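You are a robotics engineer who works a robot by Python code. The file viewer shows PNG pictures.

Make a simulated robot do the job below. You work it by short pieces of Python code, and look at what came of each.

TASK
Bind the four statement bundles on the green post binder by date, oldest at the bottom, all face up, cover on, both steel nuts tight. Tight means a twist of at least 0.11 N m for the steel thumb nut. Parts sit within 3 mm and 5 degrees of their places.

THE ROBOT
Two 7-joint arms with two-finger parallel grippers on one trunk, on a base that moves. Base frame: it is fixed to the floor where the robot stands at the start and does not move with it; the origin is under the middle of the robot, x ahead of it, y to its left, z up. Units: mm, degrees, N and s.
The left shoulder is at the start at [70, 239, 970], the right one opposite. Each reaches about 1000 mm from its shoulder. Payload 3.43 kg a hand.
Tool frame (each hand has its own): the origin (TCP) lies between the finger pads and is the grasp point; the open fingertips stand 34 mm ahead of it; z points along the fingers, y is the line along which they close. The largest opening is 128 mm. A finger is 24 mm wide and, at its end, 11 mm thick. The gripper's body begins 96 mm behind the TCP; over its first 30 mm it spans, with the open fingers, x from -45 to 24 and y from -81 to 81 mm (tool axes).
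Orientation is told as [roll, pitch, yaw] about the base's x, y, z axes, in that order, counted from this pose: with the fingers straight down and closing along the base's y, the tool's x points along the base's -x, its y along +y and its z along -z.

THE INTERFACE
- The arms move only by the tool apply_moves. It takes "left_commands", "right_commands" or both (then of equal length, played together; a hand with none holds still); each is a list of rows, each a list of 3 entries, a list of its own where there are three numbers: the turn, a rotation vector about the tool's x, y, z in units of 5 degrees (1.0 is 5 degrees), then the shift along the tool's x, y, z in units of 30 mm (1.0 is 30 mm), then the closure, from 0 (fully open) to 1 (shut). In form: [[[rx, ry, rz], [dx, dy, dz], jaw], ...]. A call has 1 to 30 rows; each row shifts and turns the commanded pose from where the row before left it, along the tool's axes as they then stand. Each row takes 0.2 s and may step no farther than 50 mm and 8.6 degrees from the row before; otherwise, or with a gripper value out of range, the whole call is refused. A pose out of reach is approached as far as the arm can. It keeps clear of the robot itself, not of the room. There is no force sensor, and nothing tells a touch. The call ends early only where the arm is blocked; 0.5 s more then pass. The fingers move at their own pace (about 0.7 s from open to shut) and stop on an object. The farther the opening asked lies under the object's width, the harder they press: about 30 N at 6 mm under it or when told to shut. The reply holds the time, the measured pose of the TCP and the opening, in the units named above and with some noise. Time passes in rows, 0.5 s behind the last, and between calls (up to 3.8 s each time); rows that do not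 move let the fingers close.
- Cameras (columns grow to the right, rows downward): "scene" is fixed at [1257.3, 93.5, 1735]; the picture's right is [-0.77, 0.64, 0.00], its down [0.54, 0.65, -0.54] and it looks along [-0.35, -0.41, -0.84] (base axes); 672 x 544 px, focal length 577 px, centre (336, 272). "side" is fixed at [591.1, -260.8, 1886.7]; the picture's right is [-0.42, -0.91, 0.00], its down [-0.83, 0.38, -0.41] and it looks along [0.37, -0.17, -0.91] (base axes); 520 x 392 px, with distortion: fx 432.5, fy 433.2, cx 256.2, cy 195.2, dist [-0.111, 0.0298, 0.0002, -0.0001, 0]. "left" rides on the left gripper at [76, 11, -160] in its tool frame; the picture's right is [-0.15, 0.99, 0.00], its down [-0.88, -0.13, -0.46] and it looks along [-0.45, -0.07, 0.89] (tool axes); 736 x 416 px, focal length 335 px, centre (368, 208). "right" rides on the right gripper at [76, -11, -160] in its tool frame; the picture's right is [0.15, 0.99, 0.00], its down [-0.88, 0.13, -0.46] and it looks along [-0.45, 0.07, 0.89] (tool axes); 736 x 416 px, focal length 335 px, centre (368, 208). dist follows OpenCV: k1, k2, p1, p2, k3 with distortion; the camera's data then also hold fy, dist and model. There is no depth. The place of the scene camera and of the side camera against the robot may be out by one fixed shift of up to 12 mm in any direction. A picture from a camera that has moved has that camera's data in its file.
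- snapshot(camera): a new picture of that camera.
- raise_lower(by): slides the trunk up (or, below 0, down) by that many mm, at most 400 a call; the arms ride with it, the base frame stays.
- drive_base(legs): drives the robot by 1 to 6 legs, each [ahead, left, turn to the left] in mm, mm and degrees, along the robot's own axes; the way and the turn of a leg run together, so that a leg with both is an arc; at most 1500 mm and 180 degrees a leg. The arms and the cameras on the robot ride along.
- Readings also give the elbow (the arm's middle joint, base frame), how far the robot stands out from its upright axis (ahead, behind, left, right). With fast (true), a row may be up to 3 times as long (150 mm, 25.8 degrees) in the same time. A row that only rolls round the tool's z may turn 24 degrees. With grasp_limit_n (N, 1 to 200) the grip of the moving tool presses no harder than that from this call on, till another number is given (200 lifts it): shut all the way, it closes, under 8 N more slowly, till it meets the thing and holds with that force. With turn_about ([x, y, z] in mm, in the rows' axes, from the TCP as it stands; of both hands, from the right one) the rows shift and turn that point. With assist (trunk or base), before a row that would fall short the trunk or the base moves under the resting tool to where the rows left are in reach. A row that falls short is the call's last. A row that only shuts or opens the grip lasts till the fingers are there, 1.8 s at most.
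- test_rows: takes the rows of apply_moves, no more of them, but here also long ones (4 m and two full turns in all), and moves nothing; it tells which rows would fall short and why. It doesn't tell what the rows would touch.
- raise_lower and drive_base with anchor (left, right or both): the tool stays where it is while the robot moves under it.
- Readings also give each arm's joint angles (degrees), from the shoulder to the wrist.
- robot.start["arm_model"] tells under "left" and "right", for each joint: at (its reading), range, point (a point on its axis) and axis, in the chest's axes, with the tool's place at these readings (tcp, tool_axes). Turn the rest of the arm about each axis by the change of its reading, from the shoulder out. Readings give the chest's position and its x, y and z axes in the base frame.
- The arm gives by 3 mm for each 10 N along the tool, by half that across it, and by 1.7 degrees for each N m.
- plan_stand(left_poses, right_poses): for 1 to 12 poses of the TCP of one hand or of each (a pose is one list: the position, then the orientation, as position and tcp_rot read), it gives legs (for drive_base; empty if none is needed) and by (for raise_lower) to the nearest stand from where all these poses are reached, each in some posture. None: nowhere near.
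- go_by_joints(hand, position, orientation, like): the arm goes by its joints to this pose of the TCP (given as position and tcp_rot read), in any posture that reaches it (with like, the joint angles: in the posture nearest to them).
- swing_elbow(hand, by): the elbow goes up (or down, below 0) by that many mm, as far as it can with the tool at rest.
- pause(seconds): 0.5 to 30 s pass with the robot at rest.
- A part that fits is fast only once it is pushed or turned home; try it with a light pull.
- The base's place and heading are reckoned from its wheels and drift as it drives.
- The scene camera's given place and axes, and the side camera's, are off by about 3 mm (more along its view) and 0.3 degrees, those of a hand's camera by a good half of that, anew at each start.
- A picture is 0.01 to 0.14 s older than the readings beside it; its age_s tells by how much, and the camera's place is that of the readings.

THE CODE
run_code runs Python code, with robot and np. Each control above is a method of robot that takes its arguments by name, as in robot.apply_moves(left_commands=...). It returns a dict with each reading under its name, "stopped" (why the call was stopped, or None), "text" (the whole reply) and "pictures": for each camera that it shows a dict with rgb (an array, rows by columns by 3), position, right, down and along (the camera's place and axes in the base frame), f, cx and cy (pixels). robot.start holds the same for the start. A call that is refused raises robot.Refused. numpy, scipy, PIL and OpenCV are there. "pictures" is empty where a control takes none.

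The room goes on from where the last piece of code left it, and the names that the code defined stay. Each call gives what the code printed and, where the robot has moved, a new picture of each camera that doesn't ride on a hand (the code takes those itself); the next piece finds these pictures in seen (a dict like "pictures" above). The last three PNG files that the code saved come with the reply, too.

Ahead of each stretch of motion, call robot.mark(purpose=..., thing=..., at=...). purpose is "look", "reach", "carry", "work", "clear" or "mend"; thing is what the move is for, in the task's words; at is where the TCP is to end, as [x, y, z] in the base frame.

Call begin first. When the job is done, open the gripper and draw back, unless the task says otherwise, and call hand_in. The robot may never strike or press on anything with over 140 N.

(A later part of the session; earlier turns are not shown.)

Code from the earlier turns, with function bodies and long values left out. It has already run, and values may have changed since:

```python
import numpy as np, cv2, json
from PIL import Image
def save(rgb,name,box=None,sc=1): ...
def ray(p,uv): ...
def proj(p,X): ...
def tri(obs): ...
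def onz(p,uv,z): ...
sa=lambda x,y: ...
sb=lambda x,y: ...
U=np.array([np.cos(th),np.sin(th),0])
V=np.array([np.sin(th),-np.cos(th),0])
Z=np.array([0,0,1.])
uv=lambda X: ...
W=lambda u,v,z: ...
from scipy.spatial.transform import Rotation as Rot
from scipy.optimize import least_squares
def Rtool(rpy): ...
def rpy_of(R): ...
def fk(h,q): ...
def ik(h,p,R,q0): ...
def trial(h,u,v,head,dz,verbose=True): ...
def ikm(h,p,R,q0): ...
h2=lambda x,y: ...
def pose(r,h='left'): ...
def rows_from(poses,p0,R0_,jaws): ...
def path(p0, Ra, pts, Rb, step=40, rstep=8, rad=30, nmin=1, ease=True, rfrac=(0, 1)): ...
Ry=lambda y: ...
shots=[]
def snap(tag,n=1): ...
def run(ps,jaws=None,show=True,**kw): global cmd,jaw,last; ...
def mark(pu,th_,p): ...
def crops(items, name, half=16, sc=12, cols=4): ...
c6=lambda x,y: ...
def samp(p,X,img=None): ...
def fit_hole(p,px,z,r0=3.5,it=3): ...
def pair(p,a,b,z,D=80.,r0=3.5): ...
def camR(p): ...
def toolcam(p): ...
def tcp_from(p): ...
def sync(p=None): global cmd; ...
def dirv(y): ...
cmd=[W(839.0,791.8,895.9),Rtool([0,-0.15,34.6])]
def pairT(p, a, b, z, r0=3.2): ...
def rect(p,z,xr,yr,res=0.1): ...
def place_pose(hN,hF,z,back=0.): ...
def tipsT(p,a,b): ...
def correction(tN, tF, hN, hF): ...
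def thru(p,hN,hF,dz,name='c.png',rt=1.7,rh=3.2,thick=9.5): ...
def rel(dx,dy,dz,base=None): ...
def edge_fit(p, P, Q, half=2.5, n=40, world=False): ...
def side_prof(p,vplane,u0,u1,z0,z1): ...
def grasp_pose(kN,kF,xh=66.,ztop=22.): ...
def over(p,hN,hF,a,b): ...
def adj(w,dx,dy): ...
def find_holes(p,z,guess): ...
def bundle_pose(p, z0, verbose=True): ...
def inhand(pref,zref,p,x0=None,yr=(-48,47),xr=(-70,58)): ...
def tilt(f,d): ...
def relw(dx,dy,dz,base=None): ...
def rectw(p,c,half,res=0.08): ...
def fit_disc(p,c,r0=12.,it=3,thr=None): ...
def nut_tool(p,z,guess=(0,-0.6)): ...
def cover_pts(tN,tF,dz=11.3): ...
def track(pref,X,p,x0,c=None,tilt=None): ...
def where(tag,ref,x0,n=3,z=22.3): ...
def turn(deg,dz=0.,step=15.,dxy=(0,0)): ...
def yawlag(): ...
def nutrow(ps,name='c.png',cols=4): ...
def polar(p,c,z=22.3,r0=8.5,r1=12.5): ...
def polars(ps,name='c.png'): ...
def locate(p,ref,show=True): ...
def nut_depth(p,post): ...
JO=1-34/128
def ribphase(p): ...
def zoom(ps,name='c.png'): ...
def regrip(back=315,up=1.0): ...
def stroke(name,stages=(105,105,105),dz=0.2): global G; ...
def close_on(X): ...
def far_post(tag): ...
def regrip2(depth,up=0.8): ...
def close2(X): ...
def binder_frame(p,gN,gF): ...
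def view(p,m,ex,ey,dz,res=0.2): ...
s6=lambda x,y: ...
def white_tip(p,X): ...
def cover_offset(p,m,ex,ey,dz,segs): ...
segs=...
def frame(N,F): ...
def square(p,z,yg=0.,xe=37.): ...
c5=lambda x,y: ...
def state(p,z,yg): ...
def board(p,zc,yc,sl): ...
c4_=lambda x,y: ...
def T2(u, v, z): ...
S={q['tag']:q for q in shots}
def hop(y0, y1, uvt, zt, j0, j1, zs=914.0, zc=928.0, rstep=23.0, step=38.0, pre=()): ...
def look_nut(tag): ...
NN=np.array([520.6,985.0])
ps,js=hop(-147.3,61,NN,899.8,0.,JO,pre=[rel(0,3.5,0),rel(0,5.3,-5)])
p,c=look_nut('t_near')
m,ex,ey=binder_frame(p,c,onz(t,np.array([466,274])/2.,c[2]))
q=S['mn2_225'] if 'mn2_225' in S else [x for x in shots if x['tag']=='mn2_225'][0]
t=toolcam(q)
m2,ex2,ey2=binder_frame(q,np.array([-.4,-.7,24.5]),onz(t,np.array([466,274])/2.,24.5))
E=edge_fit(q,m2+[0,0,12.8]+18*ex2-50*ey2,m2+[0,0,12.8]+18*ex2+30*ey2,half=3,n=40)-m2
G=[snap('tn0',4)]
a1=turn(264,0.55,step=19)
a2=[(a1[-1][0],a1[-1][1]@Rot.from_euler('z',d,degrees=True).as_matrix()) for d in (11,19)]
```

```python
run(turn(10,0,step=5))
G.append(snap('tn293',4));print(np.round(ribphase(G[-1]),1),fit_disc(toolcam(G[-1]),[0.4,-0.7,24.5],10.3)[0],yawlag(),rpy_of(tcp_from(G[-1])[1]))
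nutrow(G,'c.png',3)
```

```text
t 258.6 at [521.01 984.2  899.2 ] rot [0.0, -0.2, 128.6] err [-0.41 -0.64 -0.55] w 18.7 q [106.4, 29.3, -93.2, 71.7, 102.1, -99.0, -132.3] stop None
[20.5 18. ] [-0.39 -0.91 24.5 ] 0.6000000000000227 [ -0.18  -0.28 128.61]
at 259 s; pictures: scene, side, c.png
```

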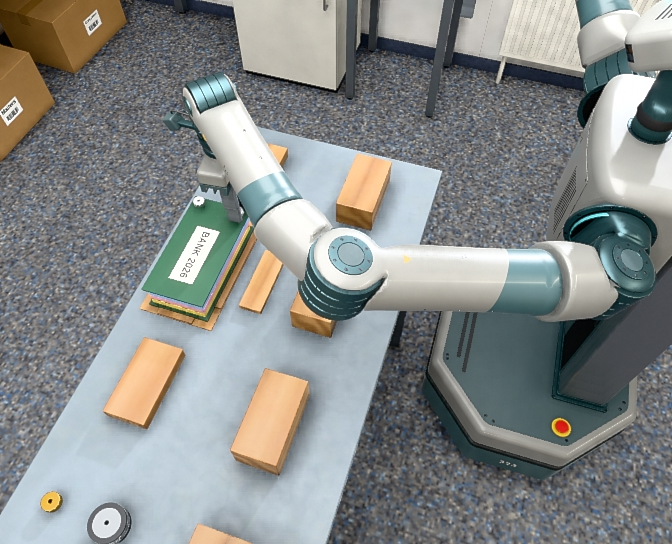

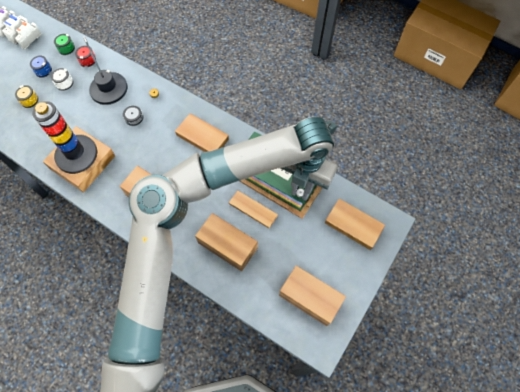

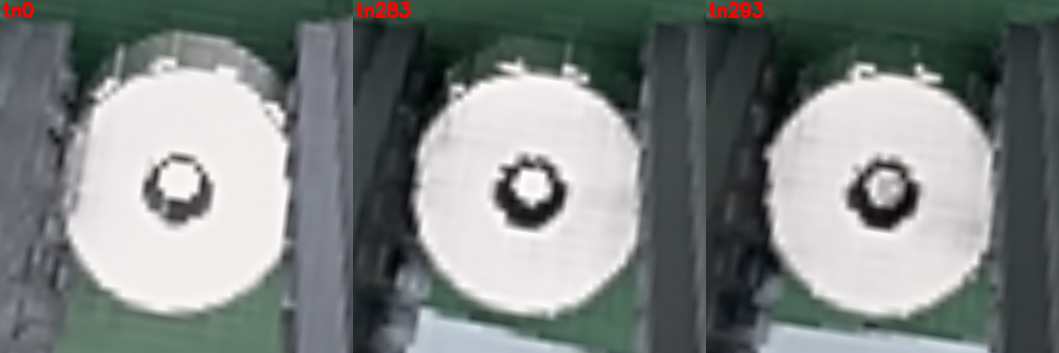

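```python
run(turn(8,0,step=4))
G.append(snap('tn301',4));print(np.round(ribphase(G[-1]),1),fit_disc(toolcam(G[-1]),[0.4,-0.7,24.5],10.3)[0],yawlag(),rpy_of(tcp_from(G[-1])[1]))
nutrow(G,'c.png',4)
```

```text
t 259.4 at [520.99 984.42 899.2 ] rot [-0.1, -0.2, 120.8] err [-0.43 -0.42 -0.55] w 18.8 q [105.9, 29.2, -92.4, 71.6, 101.5, -99.5, -140.2] stop None
[20.5 16.5] [-0.49 -0.83 24.5 ] 0.8000000000000114 [ -0.11  -0.16 120.76]
at 259 s; pictures: scene, side, c.png
```

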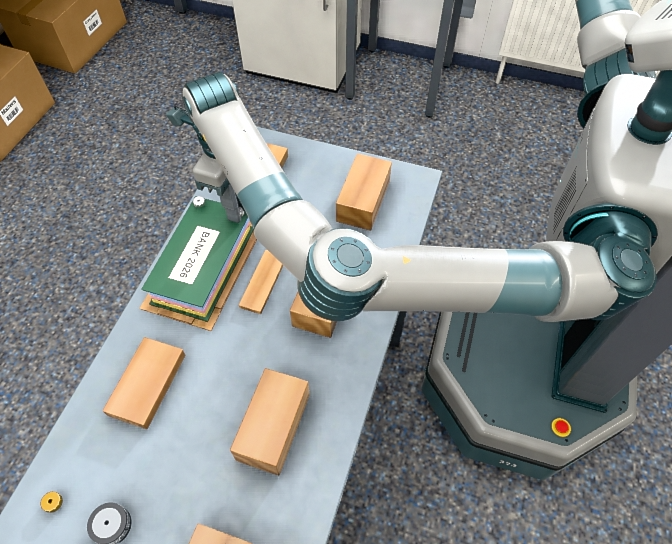

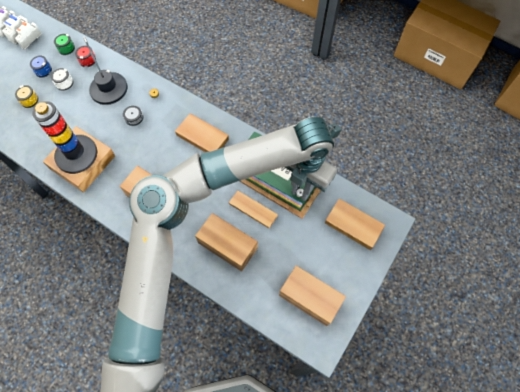

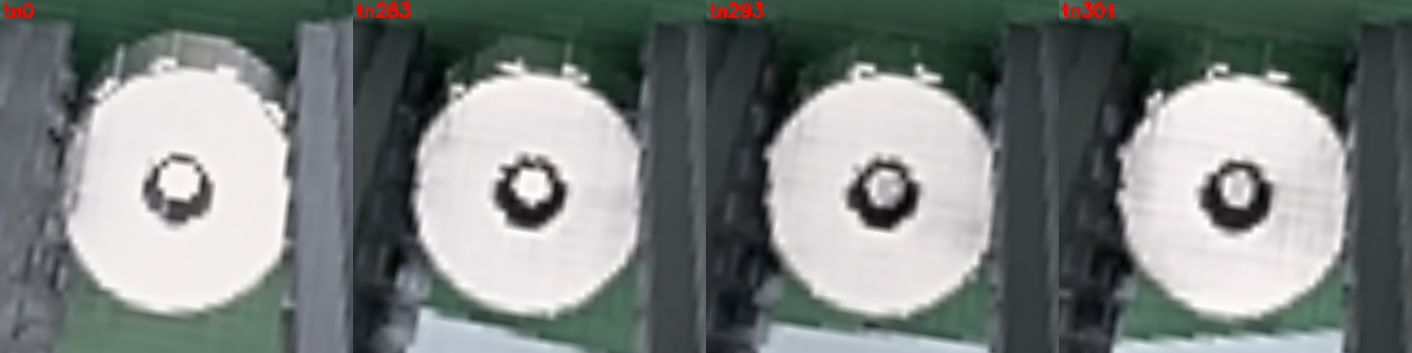

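```python
mark('clear','near steel nut',cmd[0]+14*Z)
run([rel(0,0,-0.5)],[JO])
G.append(snap('tn_open',4));print(np.round(ribphase(G[-1]),1),fit_disc(toolcam(G[-1]),[0.4,-0.7,24.5],10.3)[0],yawlag(),rpy_of(tcp_from(G[-1])[1]))
nutrow(G,'c.png',5)
# wrist spring-back from the pictures: rotation of the fixed surroundings in the hand camera
def yaw_between(pa,pb,z,xr,yr):
    A=cv2.cvtColor(rect(pa,z,xr,yr,0.4),cv2.COLOR_RGB2GRAY).astype(np.float32);B=cv2.cvtColor(rect(pb,z,xr,yr,0.4),cv2.COLOR_RGB2GRAY).astype(np.float32)
    M=np.eye(2,3,dtype=np.float32);cc,M=cv2.findTransformECC(A,B,M,cv2.MOTION_EUCLIDEAN,(3,200,1e-7),None,5)
    return np.degrees(np.arctan2(M[1,0],M[0,0])),cc,M[:,2]*.4,A
r_=yaw_between(G[-2],G[-1],36.,(-20,85),(-190,-40));print('cover',r_[:3])
r2=yaw_between(G[-2],G[-1],95.,(-20,85),(70,260));print('block',r2[:3])
Image.fromarray(np.hstack([r_[3],r2[3]]).astype(np.uint8)).save('b.png');save(G[-1]['rgb'],'a.png',sc=2)
```

```text
t 259.9 at [521.65 985.43 900.4 ] rot [-0.4, 0.2, 120.1] err [0.23 0.59 0.15] w 34.0 q [106.0, 29.3, -92.4, 71.9, 101.2, -99.4, -140.6] stop None
[17.6 16.2] [-1.09  0.24 24.5 ] 0.10000000000002274 [ -0.3    0.16 120.15]
cover (np.float32(-0.6313015), 0.986908604404418, array([0.87, 2.77], dtype=float32))
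block (np.float32(-0.8060702), 0.9773655728756029, array([-0.4 ,  0.62], dtype=float32))
at 260 s; pictures: scene, side, c.png, b.png, a.png
```

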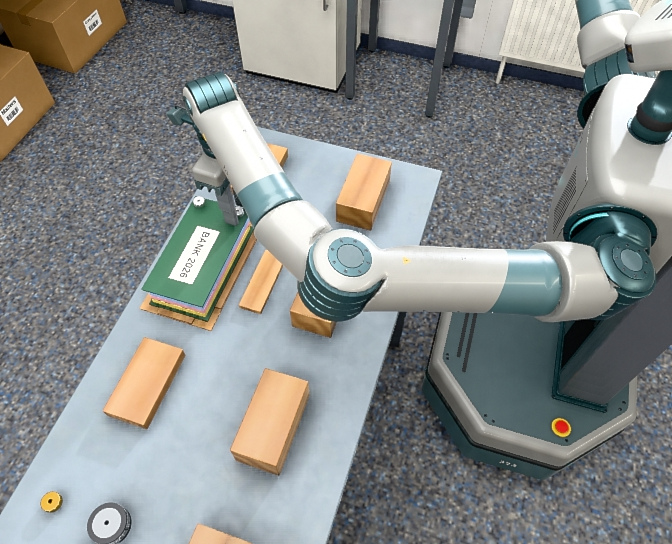

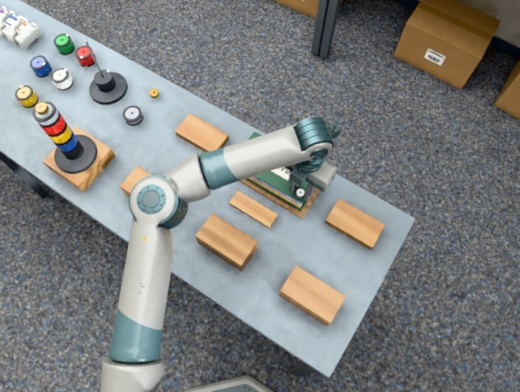

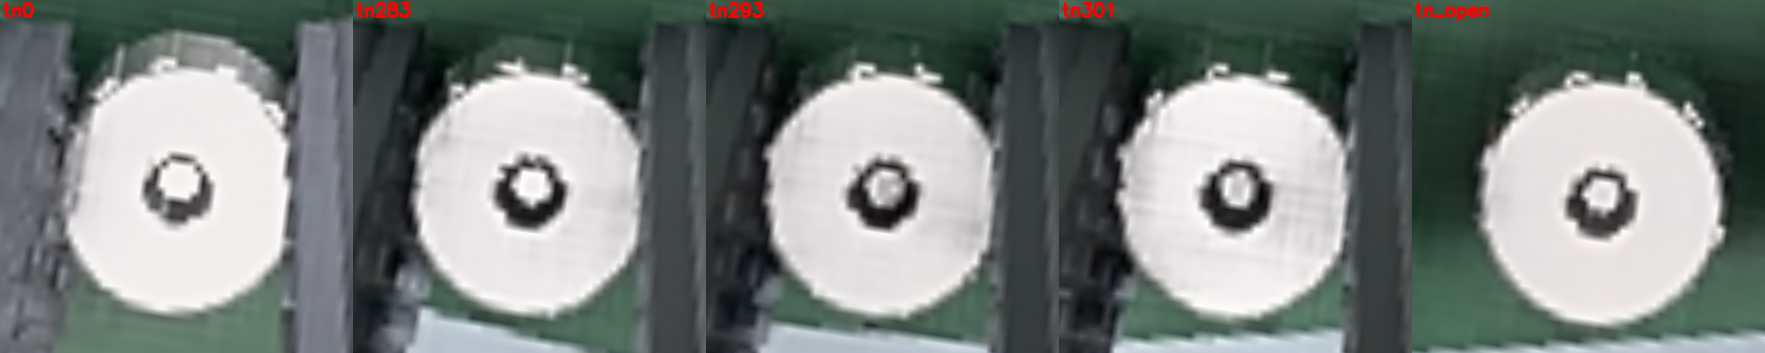

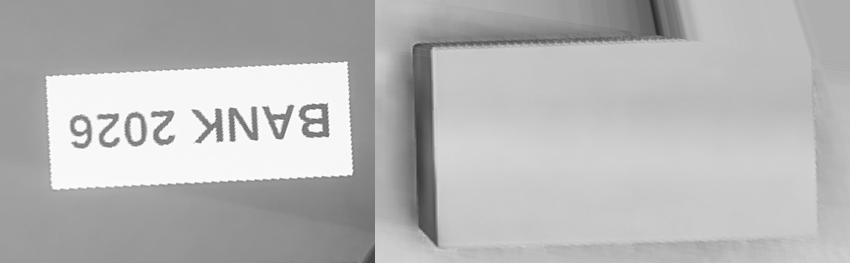

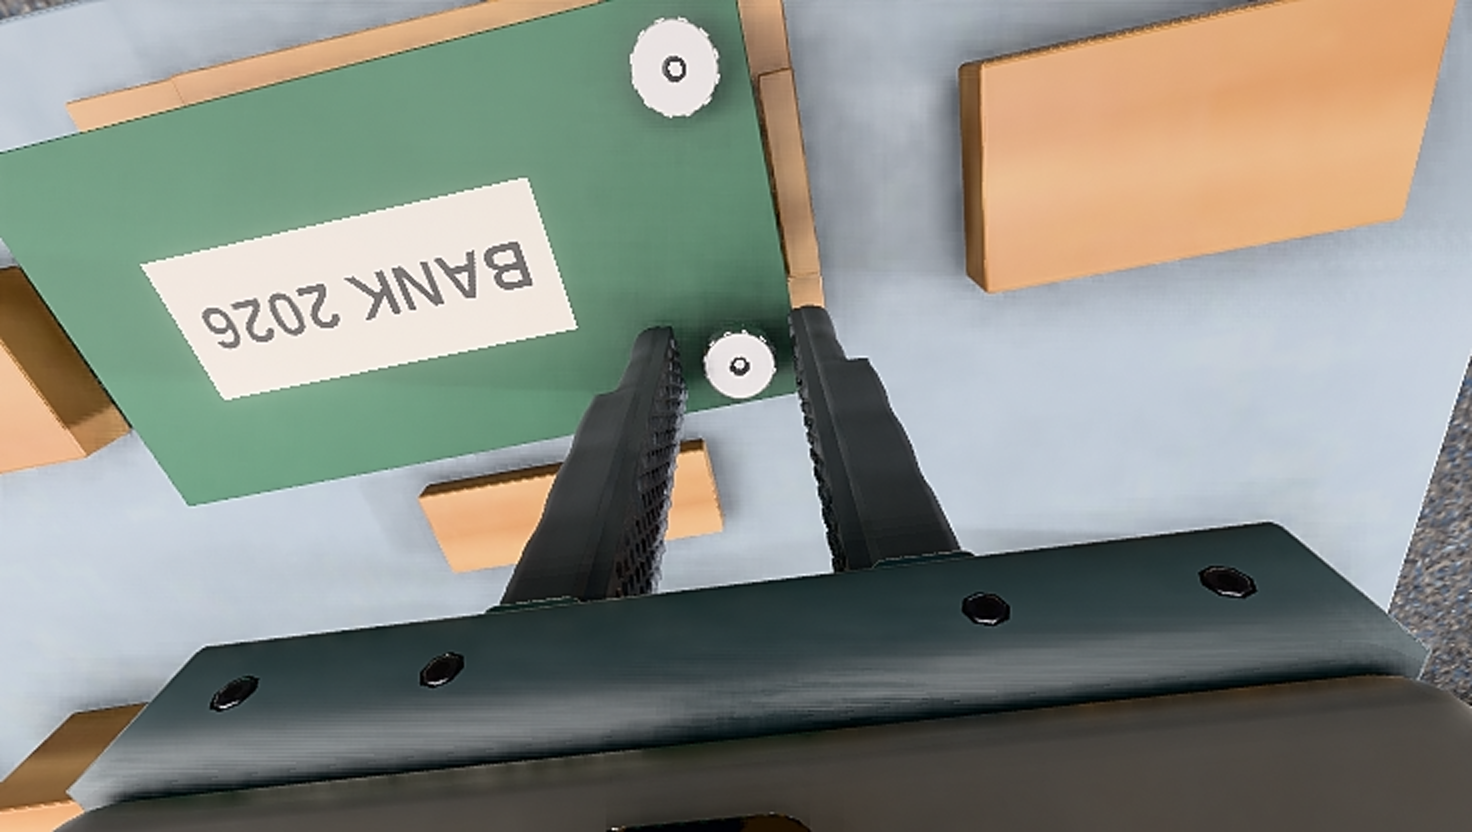

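```python
NF=np.array([522.0,1064.6])
mark('reach','far steel nut',W(*NF,899.8))
ps,js=hop(-240,78,NF,899.8,JO,JO,rstep=24.5)
print(len(ps))
run(ps,js,fast=True)
p,c=look_nut('t_far');save(p['rgb'],'a.png',sc=2)
```

```text
17
t 263.7 at [ 522.28 1065.09  900.5 ] rot [-0.1, -0.2, 77.9] err [0.28 0.49 0.7 ] w 34.0 q [112.5, 14.3, -120.3, 42.1, 122.1, -90.9, 156.3] stop None
nut [-0.81 -0.78 24.91] 10.36 0.10 [ 8.9 15.4]
at 264 s; pictures: scene, side, a.png
```

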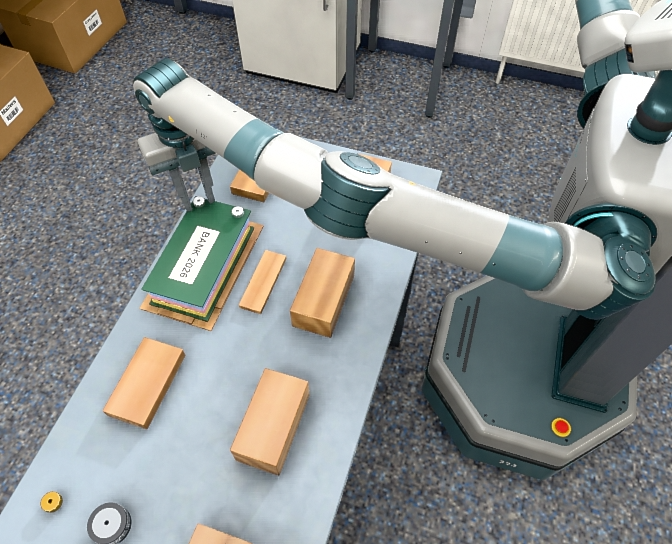

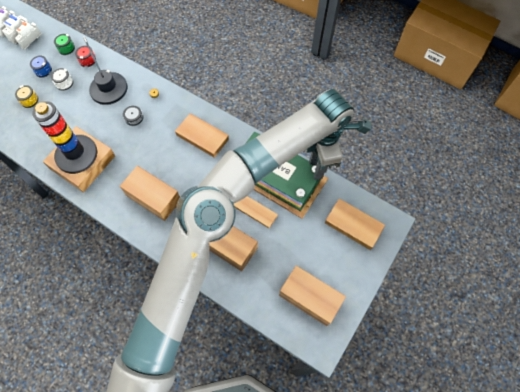

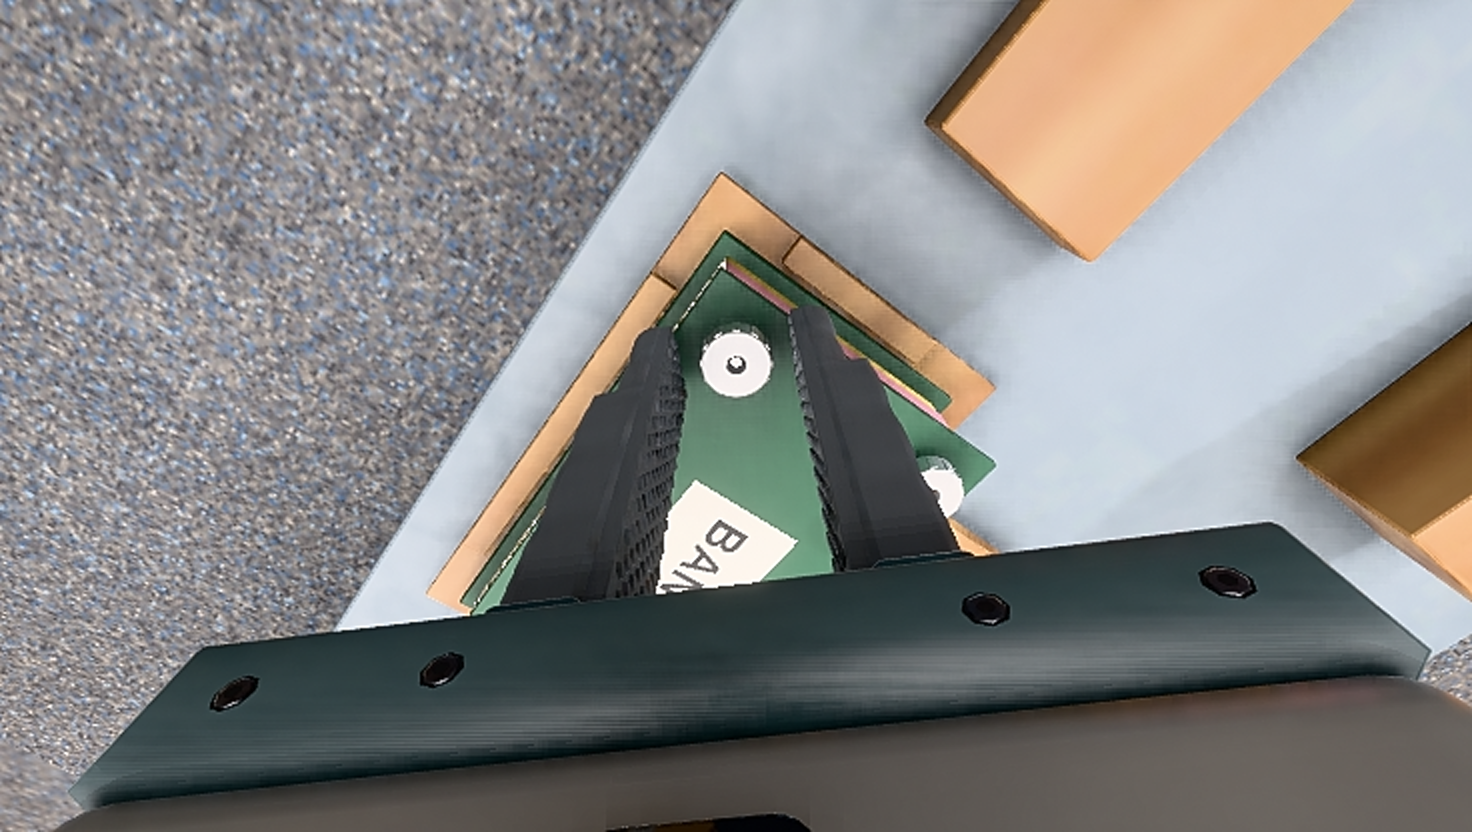

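```python
mark('work','far steel nut (tighten)',cmd[0])
run([rel(-0.7,-0.1,0.0),rel(-0.7,-0.1,0.0)],[0.76,1.0],grasp_limit_n=26)
G=[snap('tf0',4)];print(np.round(ribphase(G[0]),1),fit_disc(toolcam(G[0]),[0.4,-0.7,24.5],10.3)[0],yawlag())
a1=turn(250,0.55,step=19.5);a2=[(a1[-1][0],a1[-1][1]@Rot.from_euler('z',d,degrees=True).as_matrix()) for d in (12,20,25,28)]
run(a1+a2)
G.append(snap('tf278',4));print(np.round(ribphase(G[-1]),1),fit_disc(toolcam(G[-1]),[0.4,-0.7,24.5],10.3)[0],yawlag(),rpy_of(tcp_from(G[-1])[1]))
nutrow(G,'c.png',2);save(G[-1]['rgb'],'a.png',sc=2)
```

```text
t 264.7 at [ 523.43 1064.4   900.  ] rot [0.0, -0.2, 77.8] err [0.87 0.23 0.2 ] w 18.8 q [112.5, 14.5, -120.2, 42.5, 122.0, -90.9, 156.4] stop None
[ 8.  17.2] [ 0.25 -0.6  24.5 ] -0.19999999999998863
t 268.7 at [ 522.9 1064.3  899.5] rot [-0.1, 0.1, 160.4] err [0.34 0.13 0.25] w 18.7 q [106.3, 16.9, -99.7, 43.2, 104.1, -97.9, -117.6] stop None
[ 4.9 13.8] [ 0.01 -0.87 24.5 ] 0.4000000000000057 [ -0.09   0.08 160.6 ]
at 269 s; pictures: scene, side, c.png, a.png
```

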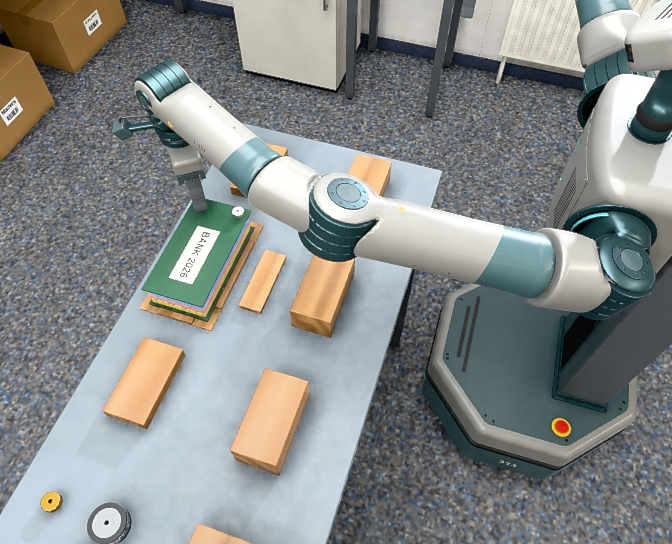

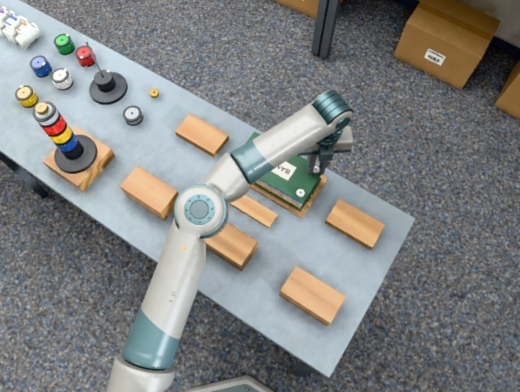

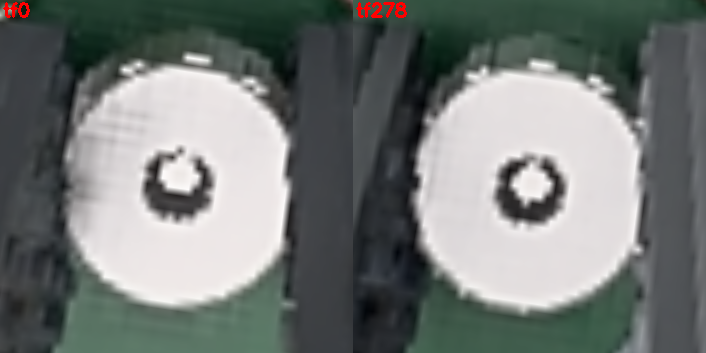

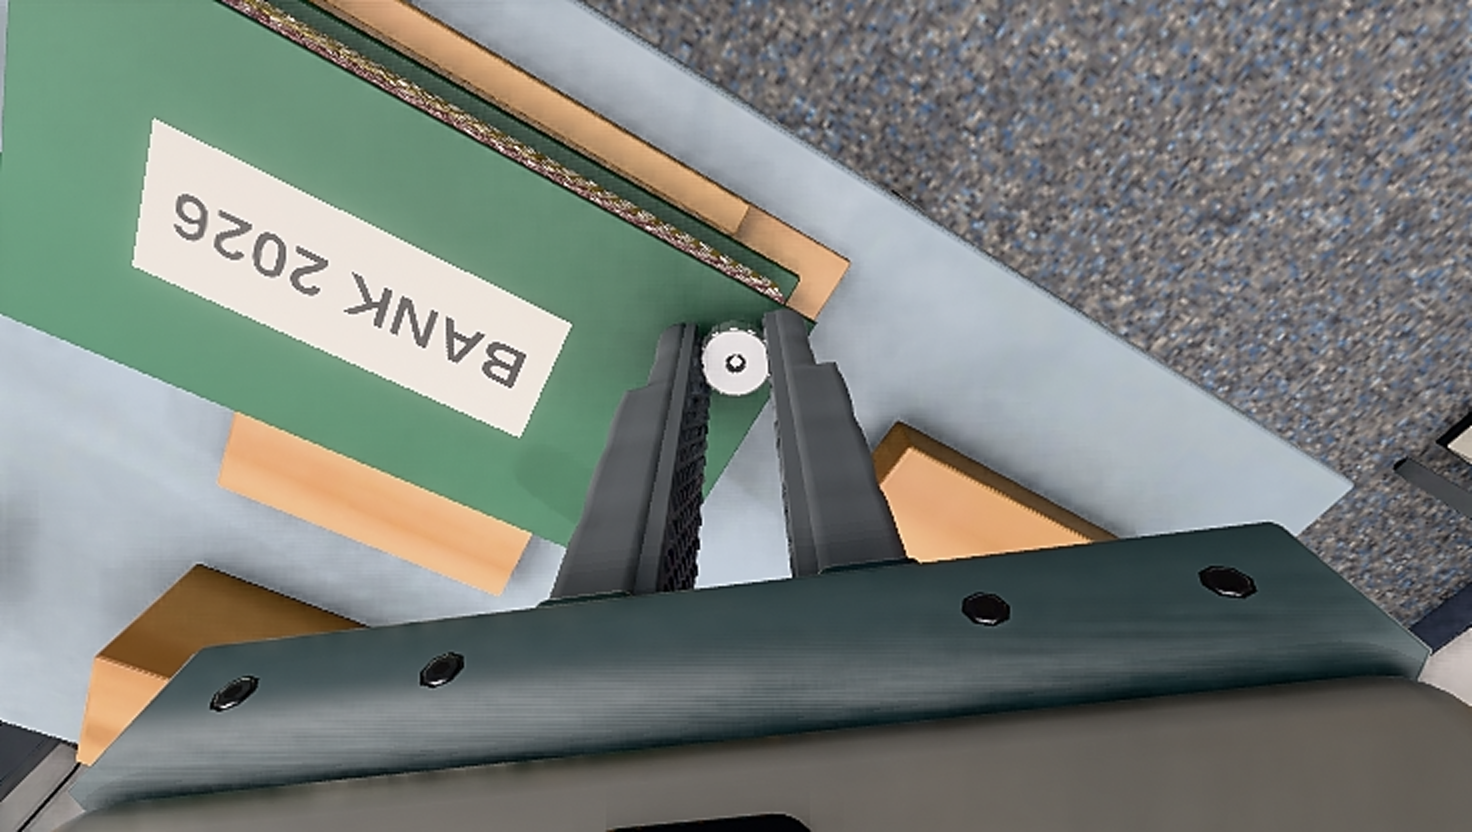

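```python
run(turn(6,0,step=3))
G.append(snap('tf284',4));print(np.round(ribphase(G[-1]),1),fit_disc(toolcam(G[-1]),[0.4,-0.7,24.5],10.3)[0],yawlag(),rpy_of(tcp_from(G[-1])[1]))
nutrow(G,'c.png',3)
```

```text
t 269.6 at [ 523.13 1064.68  899.5 ] rot [-0.1, 0.1, 154.4] err [0.57 0.52 0.25] w 19.1 q [106.1, 16.8, -99.0, 42.8, 103.4, -98.2, -123.7] stop None
[ 2.9 16.2] [-0.4  -0.82 24.5 ] 0.4000000000000057 [ -0.22   0.16 154.46]
at 270 s; pictures: scene, side, c.png
```

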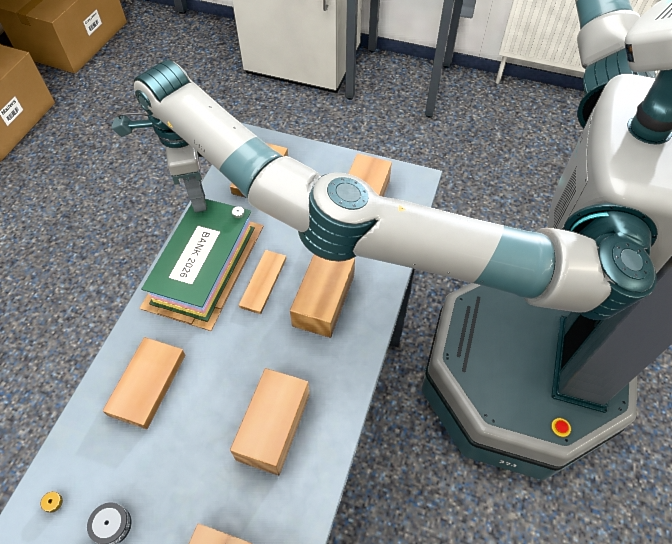

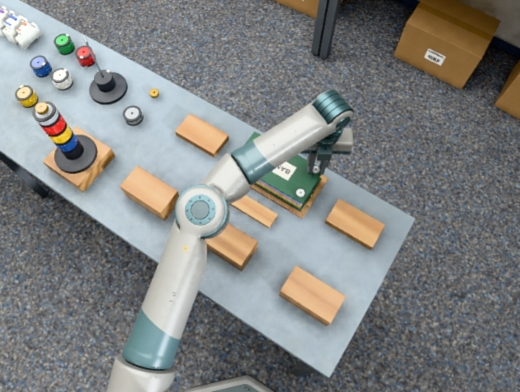

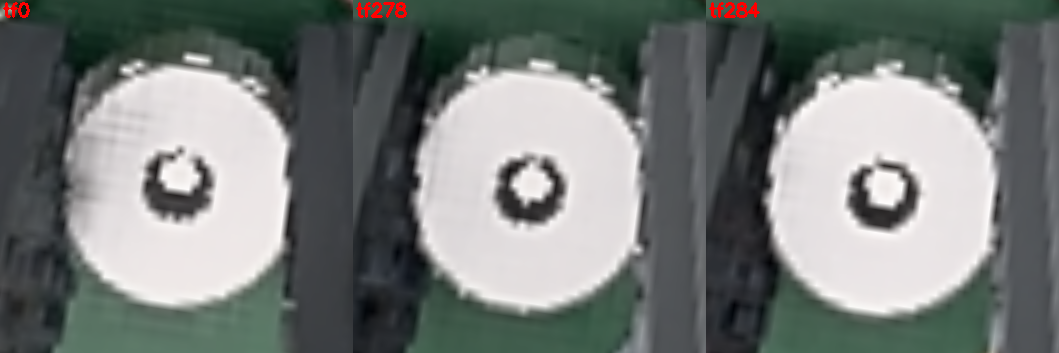

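```python
END=W(470,880,1000)
mark('clear','far steel nut',END)
run([rel(0,0,-0.5)],[JO])
G.append(snap('tf_open',4));print(np.round(ribphase(G[-1]),1),fit_disc(toolcam(G[-1]),[0.4,-0.7,24.5],10.3)[0],yawlag(),rpy_of(tcp_from(G[-1])[1]))
r_=yaw_between(G[-2],G[-1],36.,(-30,70),(-170,-40));print('cover',r_[:3])
r2=yaw_between(G[-2],G[-1],95.,(-40,90),(70,260));print('table',r2[:3])
nutrow(G,'c.png',4);save(G[-1]['rgb'],'a.png',sc=2)
```

```text
t 270.3 at [ 522.59 1064.23  901.3 ] rot [-0.2, 0.1, 153.9] err [0.03 0.06 1.55] w 34.5 q [106.2, 16.7, -99.0, 42.7, 103.4, -98.4, -124.3] stop None
[ 1.3 13.3] [ 0.31 -1.04 24.5 ] -0.09999999999999432 [ -0.19   0.21 153.84]
cover (np.float32(-0.74044687), 0.9864739383268545, array([-0.47,  1.95], dtype=float32))
table (np.float32(-0.88577443), 0.9711120807757349, array([-0.57, -0.43], dtype=float32))
at 270 s; pictures: scene, side, c.png, a.png
```

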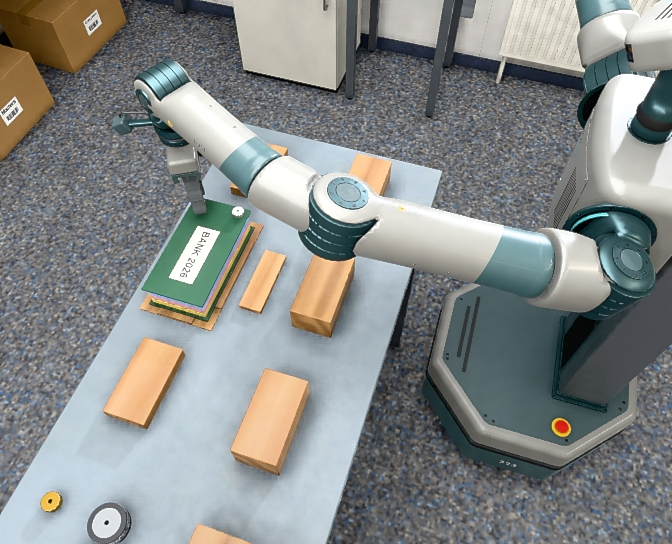

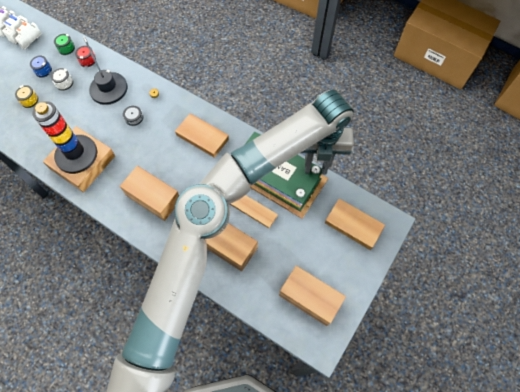

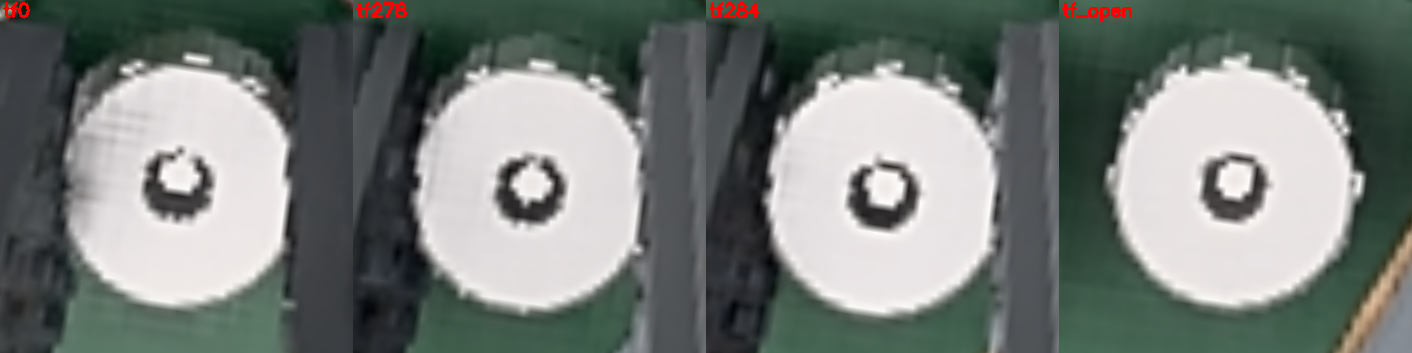

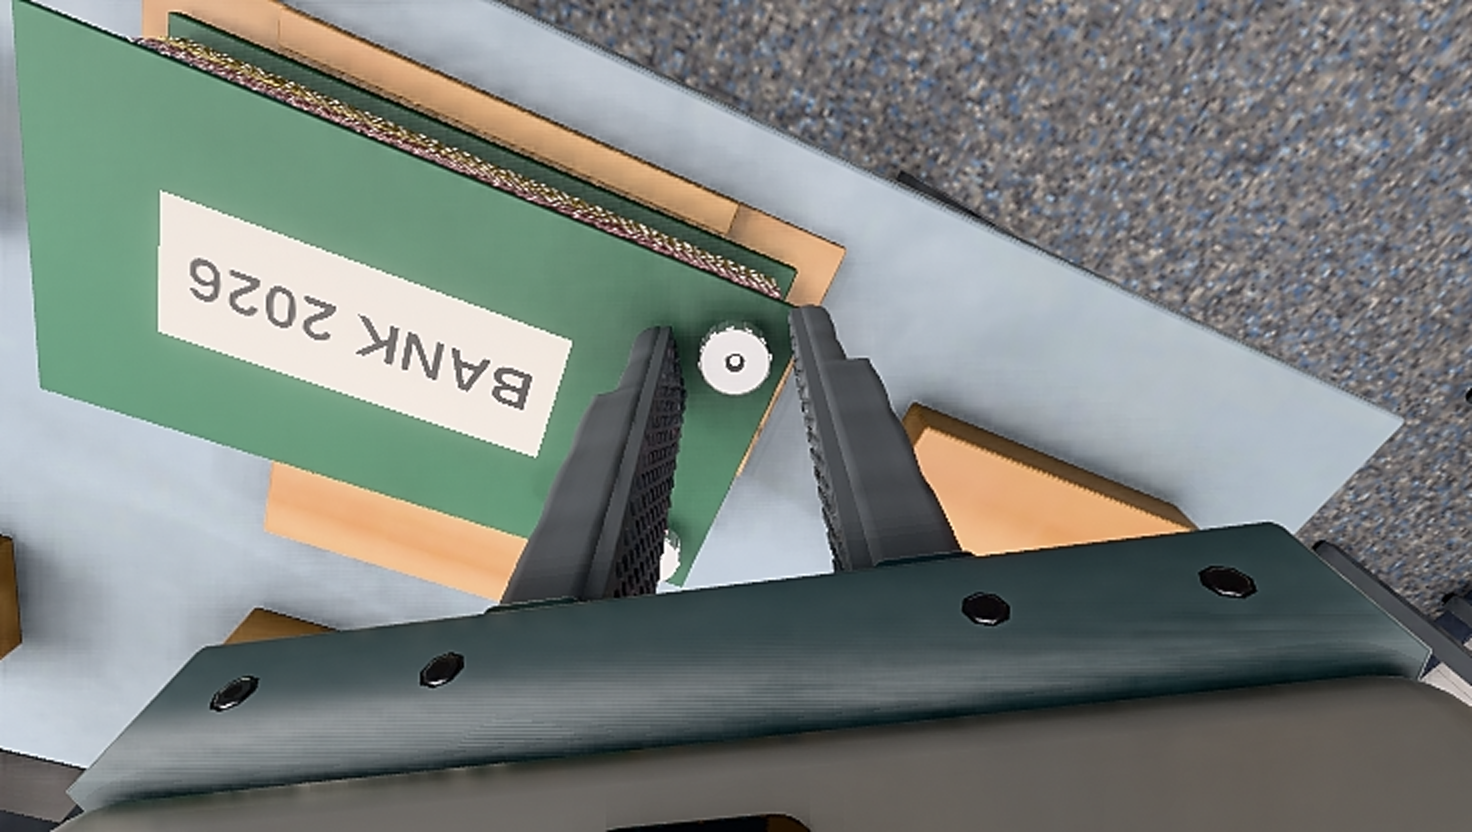

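```python
p=snap('final_far',8);t=toolcam(p);R_=cmd[1];o=np.array([0.3,-1.0,24.5])
def T3(u,v,z):
    X=np.stack(np.broadcast_arrays(u,v,z),-1).astype(float)
    return (X[...,0:1]*U+X[...,1:2]*V+(X[...,2:3]-875.5)*Z)@R_+o
def line(z,v0,u0,u1,half):
    E=edge_fit(p,T3(u0,v0,z),T3(u1,v0,z),half=half,n=50);E=np.array([uv(R_@(x-o)) for x in E])
    f=least_squares(lambda c:c[0]*(E[:,0]-93)+c[1]-E[:,1],[0,np.median(E[:,1])],loss='cauchy',f_scale=.15).x
    return round(np.degrees(f[0]),2),round(f[1],2)
print('cover far edge',line(863.5,17.5,10,195,3),' near edge',line(863.5,-99.5,30,195,3))
print('board far edge',line(812.6,17.5,0,190,3))
print('label',line(863.5,-18.6,52,132,3),line(863.5,-63.4,52,132,3))
im=samp(t,T3(np.arange(-25,215,0.2)[None,:],np.arange(35,-10,-0.1)[:,None],812.6)).astype(np.uint8);Image.fromarray(im).save('b.png')
a=uv(cmd[0])
ps=[(W(a[0],a[1],914),cmd[1])]
p2=path(ps[-1][0],cmd[1],[W(a[0],a[1],960),END],cmd[1],step=42,rad=30)
js=[JO]+list(JO*np.clip(1-(np.arange(len(p2)))/4.,0,1))
run(ps+p2,js,grasp_limit_n=200)
ss=np.mean([robot.snapshot(camera='scene')['pictures']['scene']['rgb'].astype(float) for _ in range(6)],0).round().astype(np.uint8)
save(ss,'a.png',(125,180,285,345),7)
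s2=np.mean([robot.snapshot(camera='side')['pictures']['side']['rgb'].astype(float) for _ in range(6)],0).round().astype(np.uint8)
save(s2,'c.png',(215,120,340,230),8)
```

```text
cover far edge (np.float64(-0.77), np.float64(17.32))  near edge (np.float64(-1.16), np.float64(-98.78))
board far edge (np.float64(-0.83), np.float64(18.35))
label (np.float64(-1.15), np.float64(-18.67)) (np.float64(-1.09), np.float64(-64.01))
t 272.5 at [ 470.95  879.79 1000.8 ] rot [-0.1, 0.2, 154.0] err [ 0.95 -0.21  0.8 ] w 127.9 q [119.3, 31.1, -93.9, 87.9, 114.6, -101.9, -91.4] stop None
at 273 s; pictures: scene, side, b.png, a.png, c.png
```

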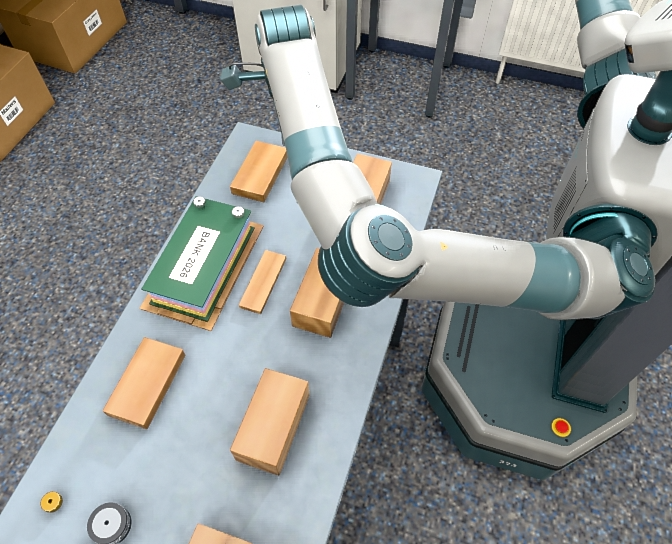

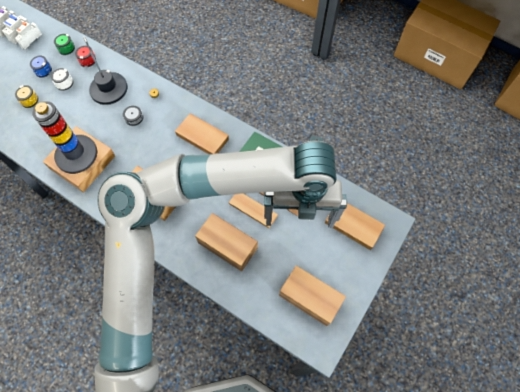

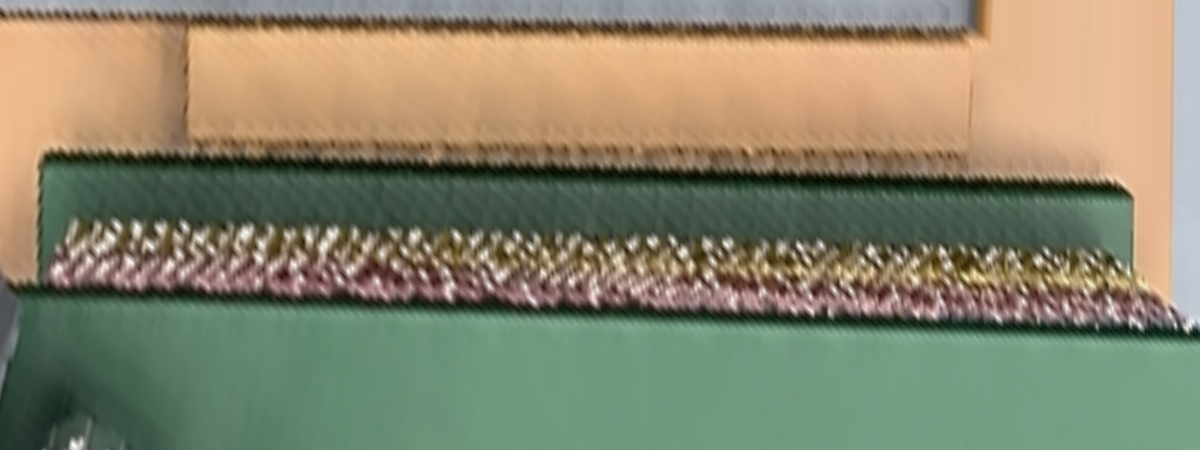

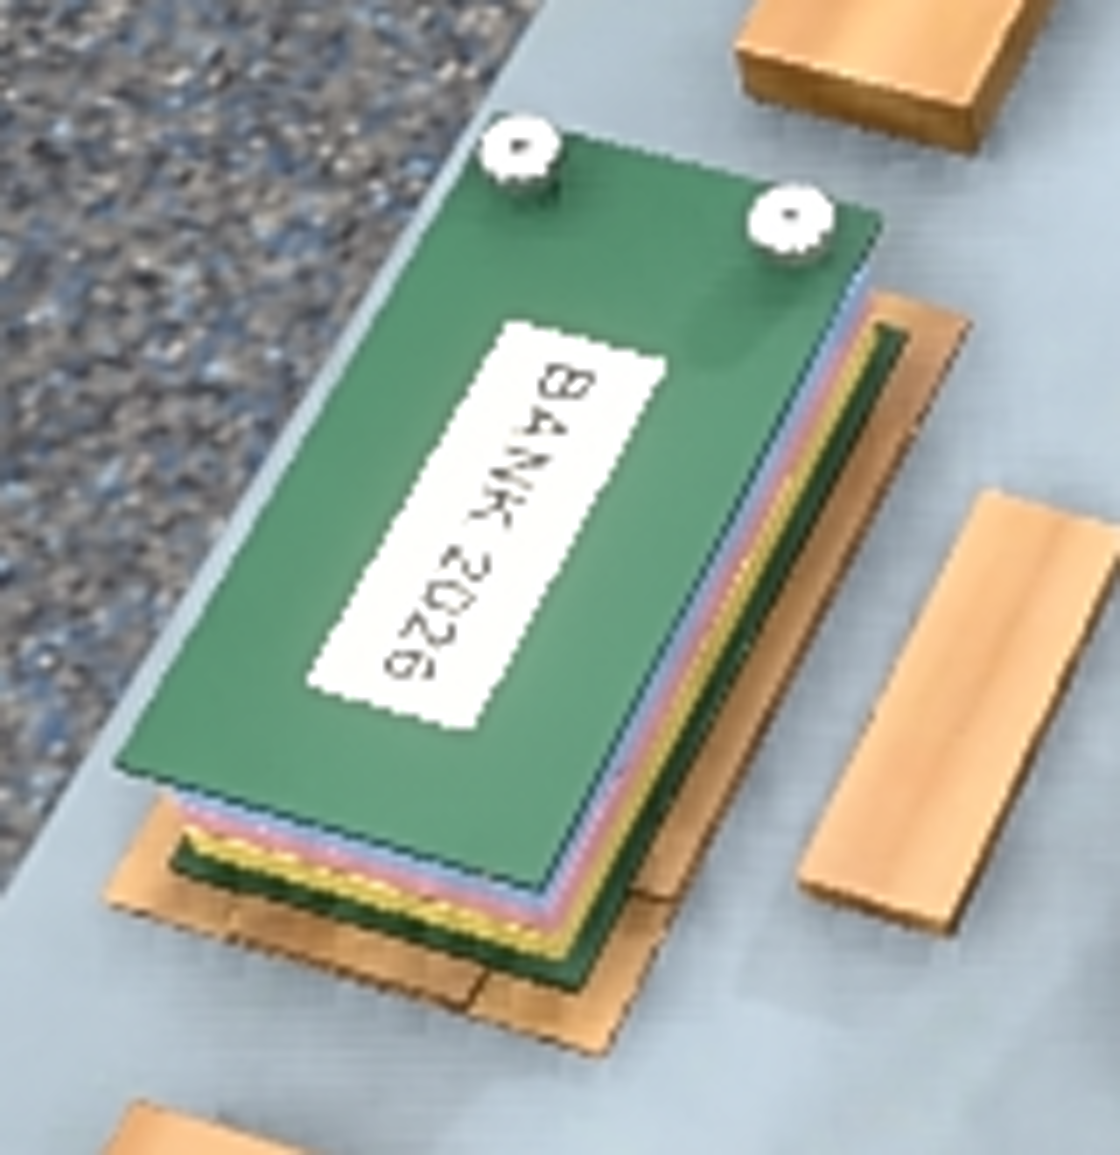

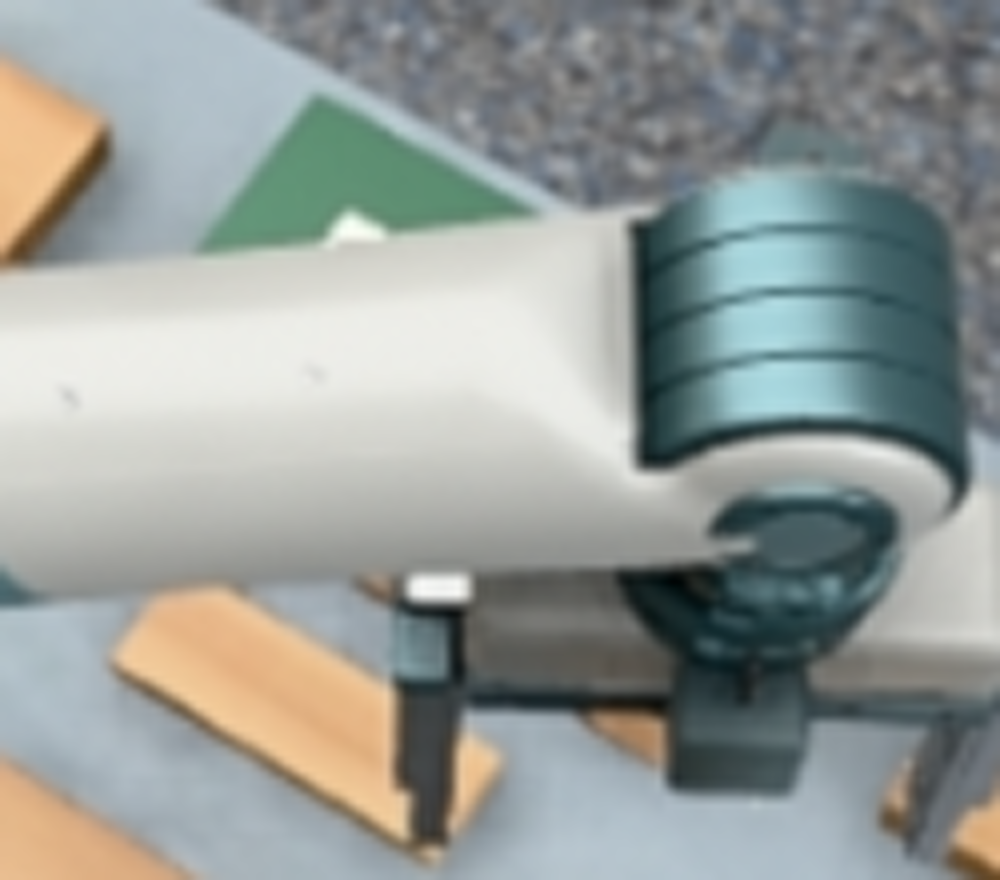

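Request:
hand_in()

```text
Handed in.
```

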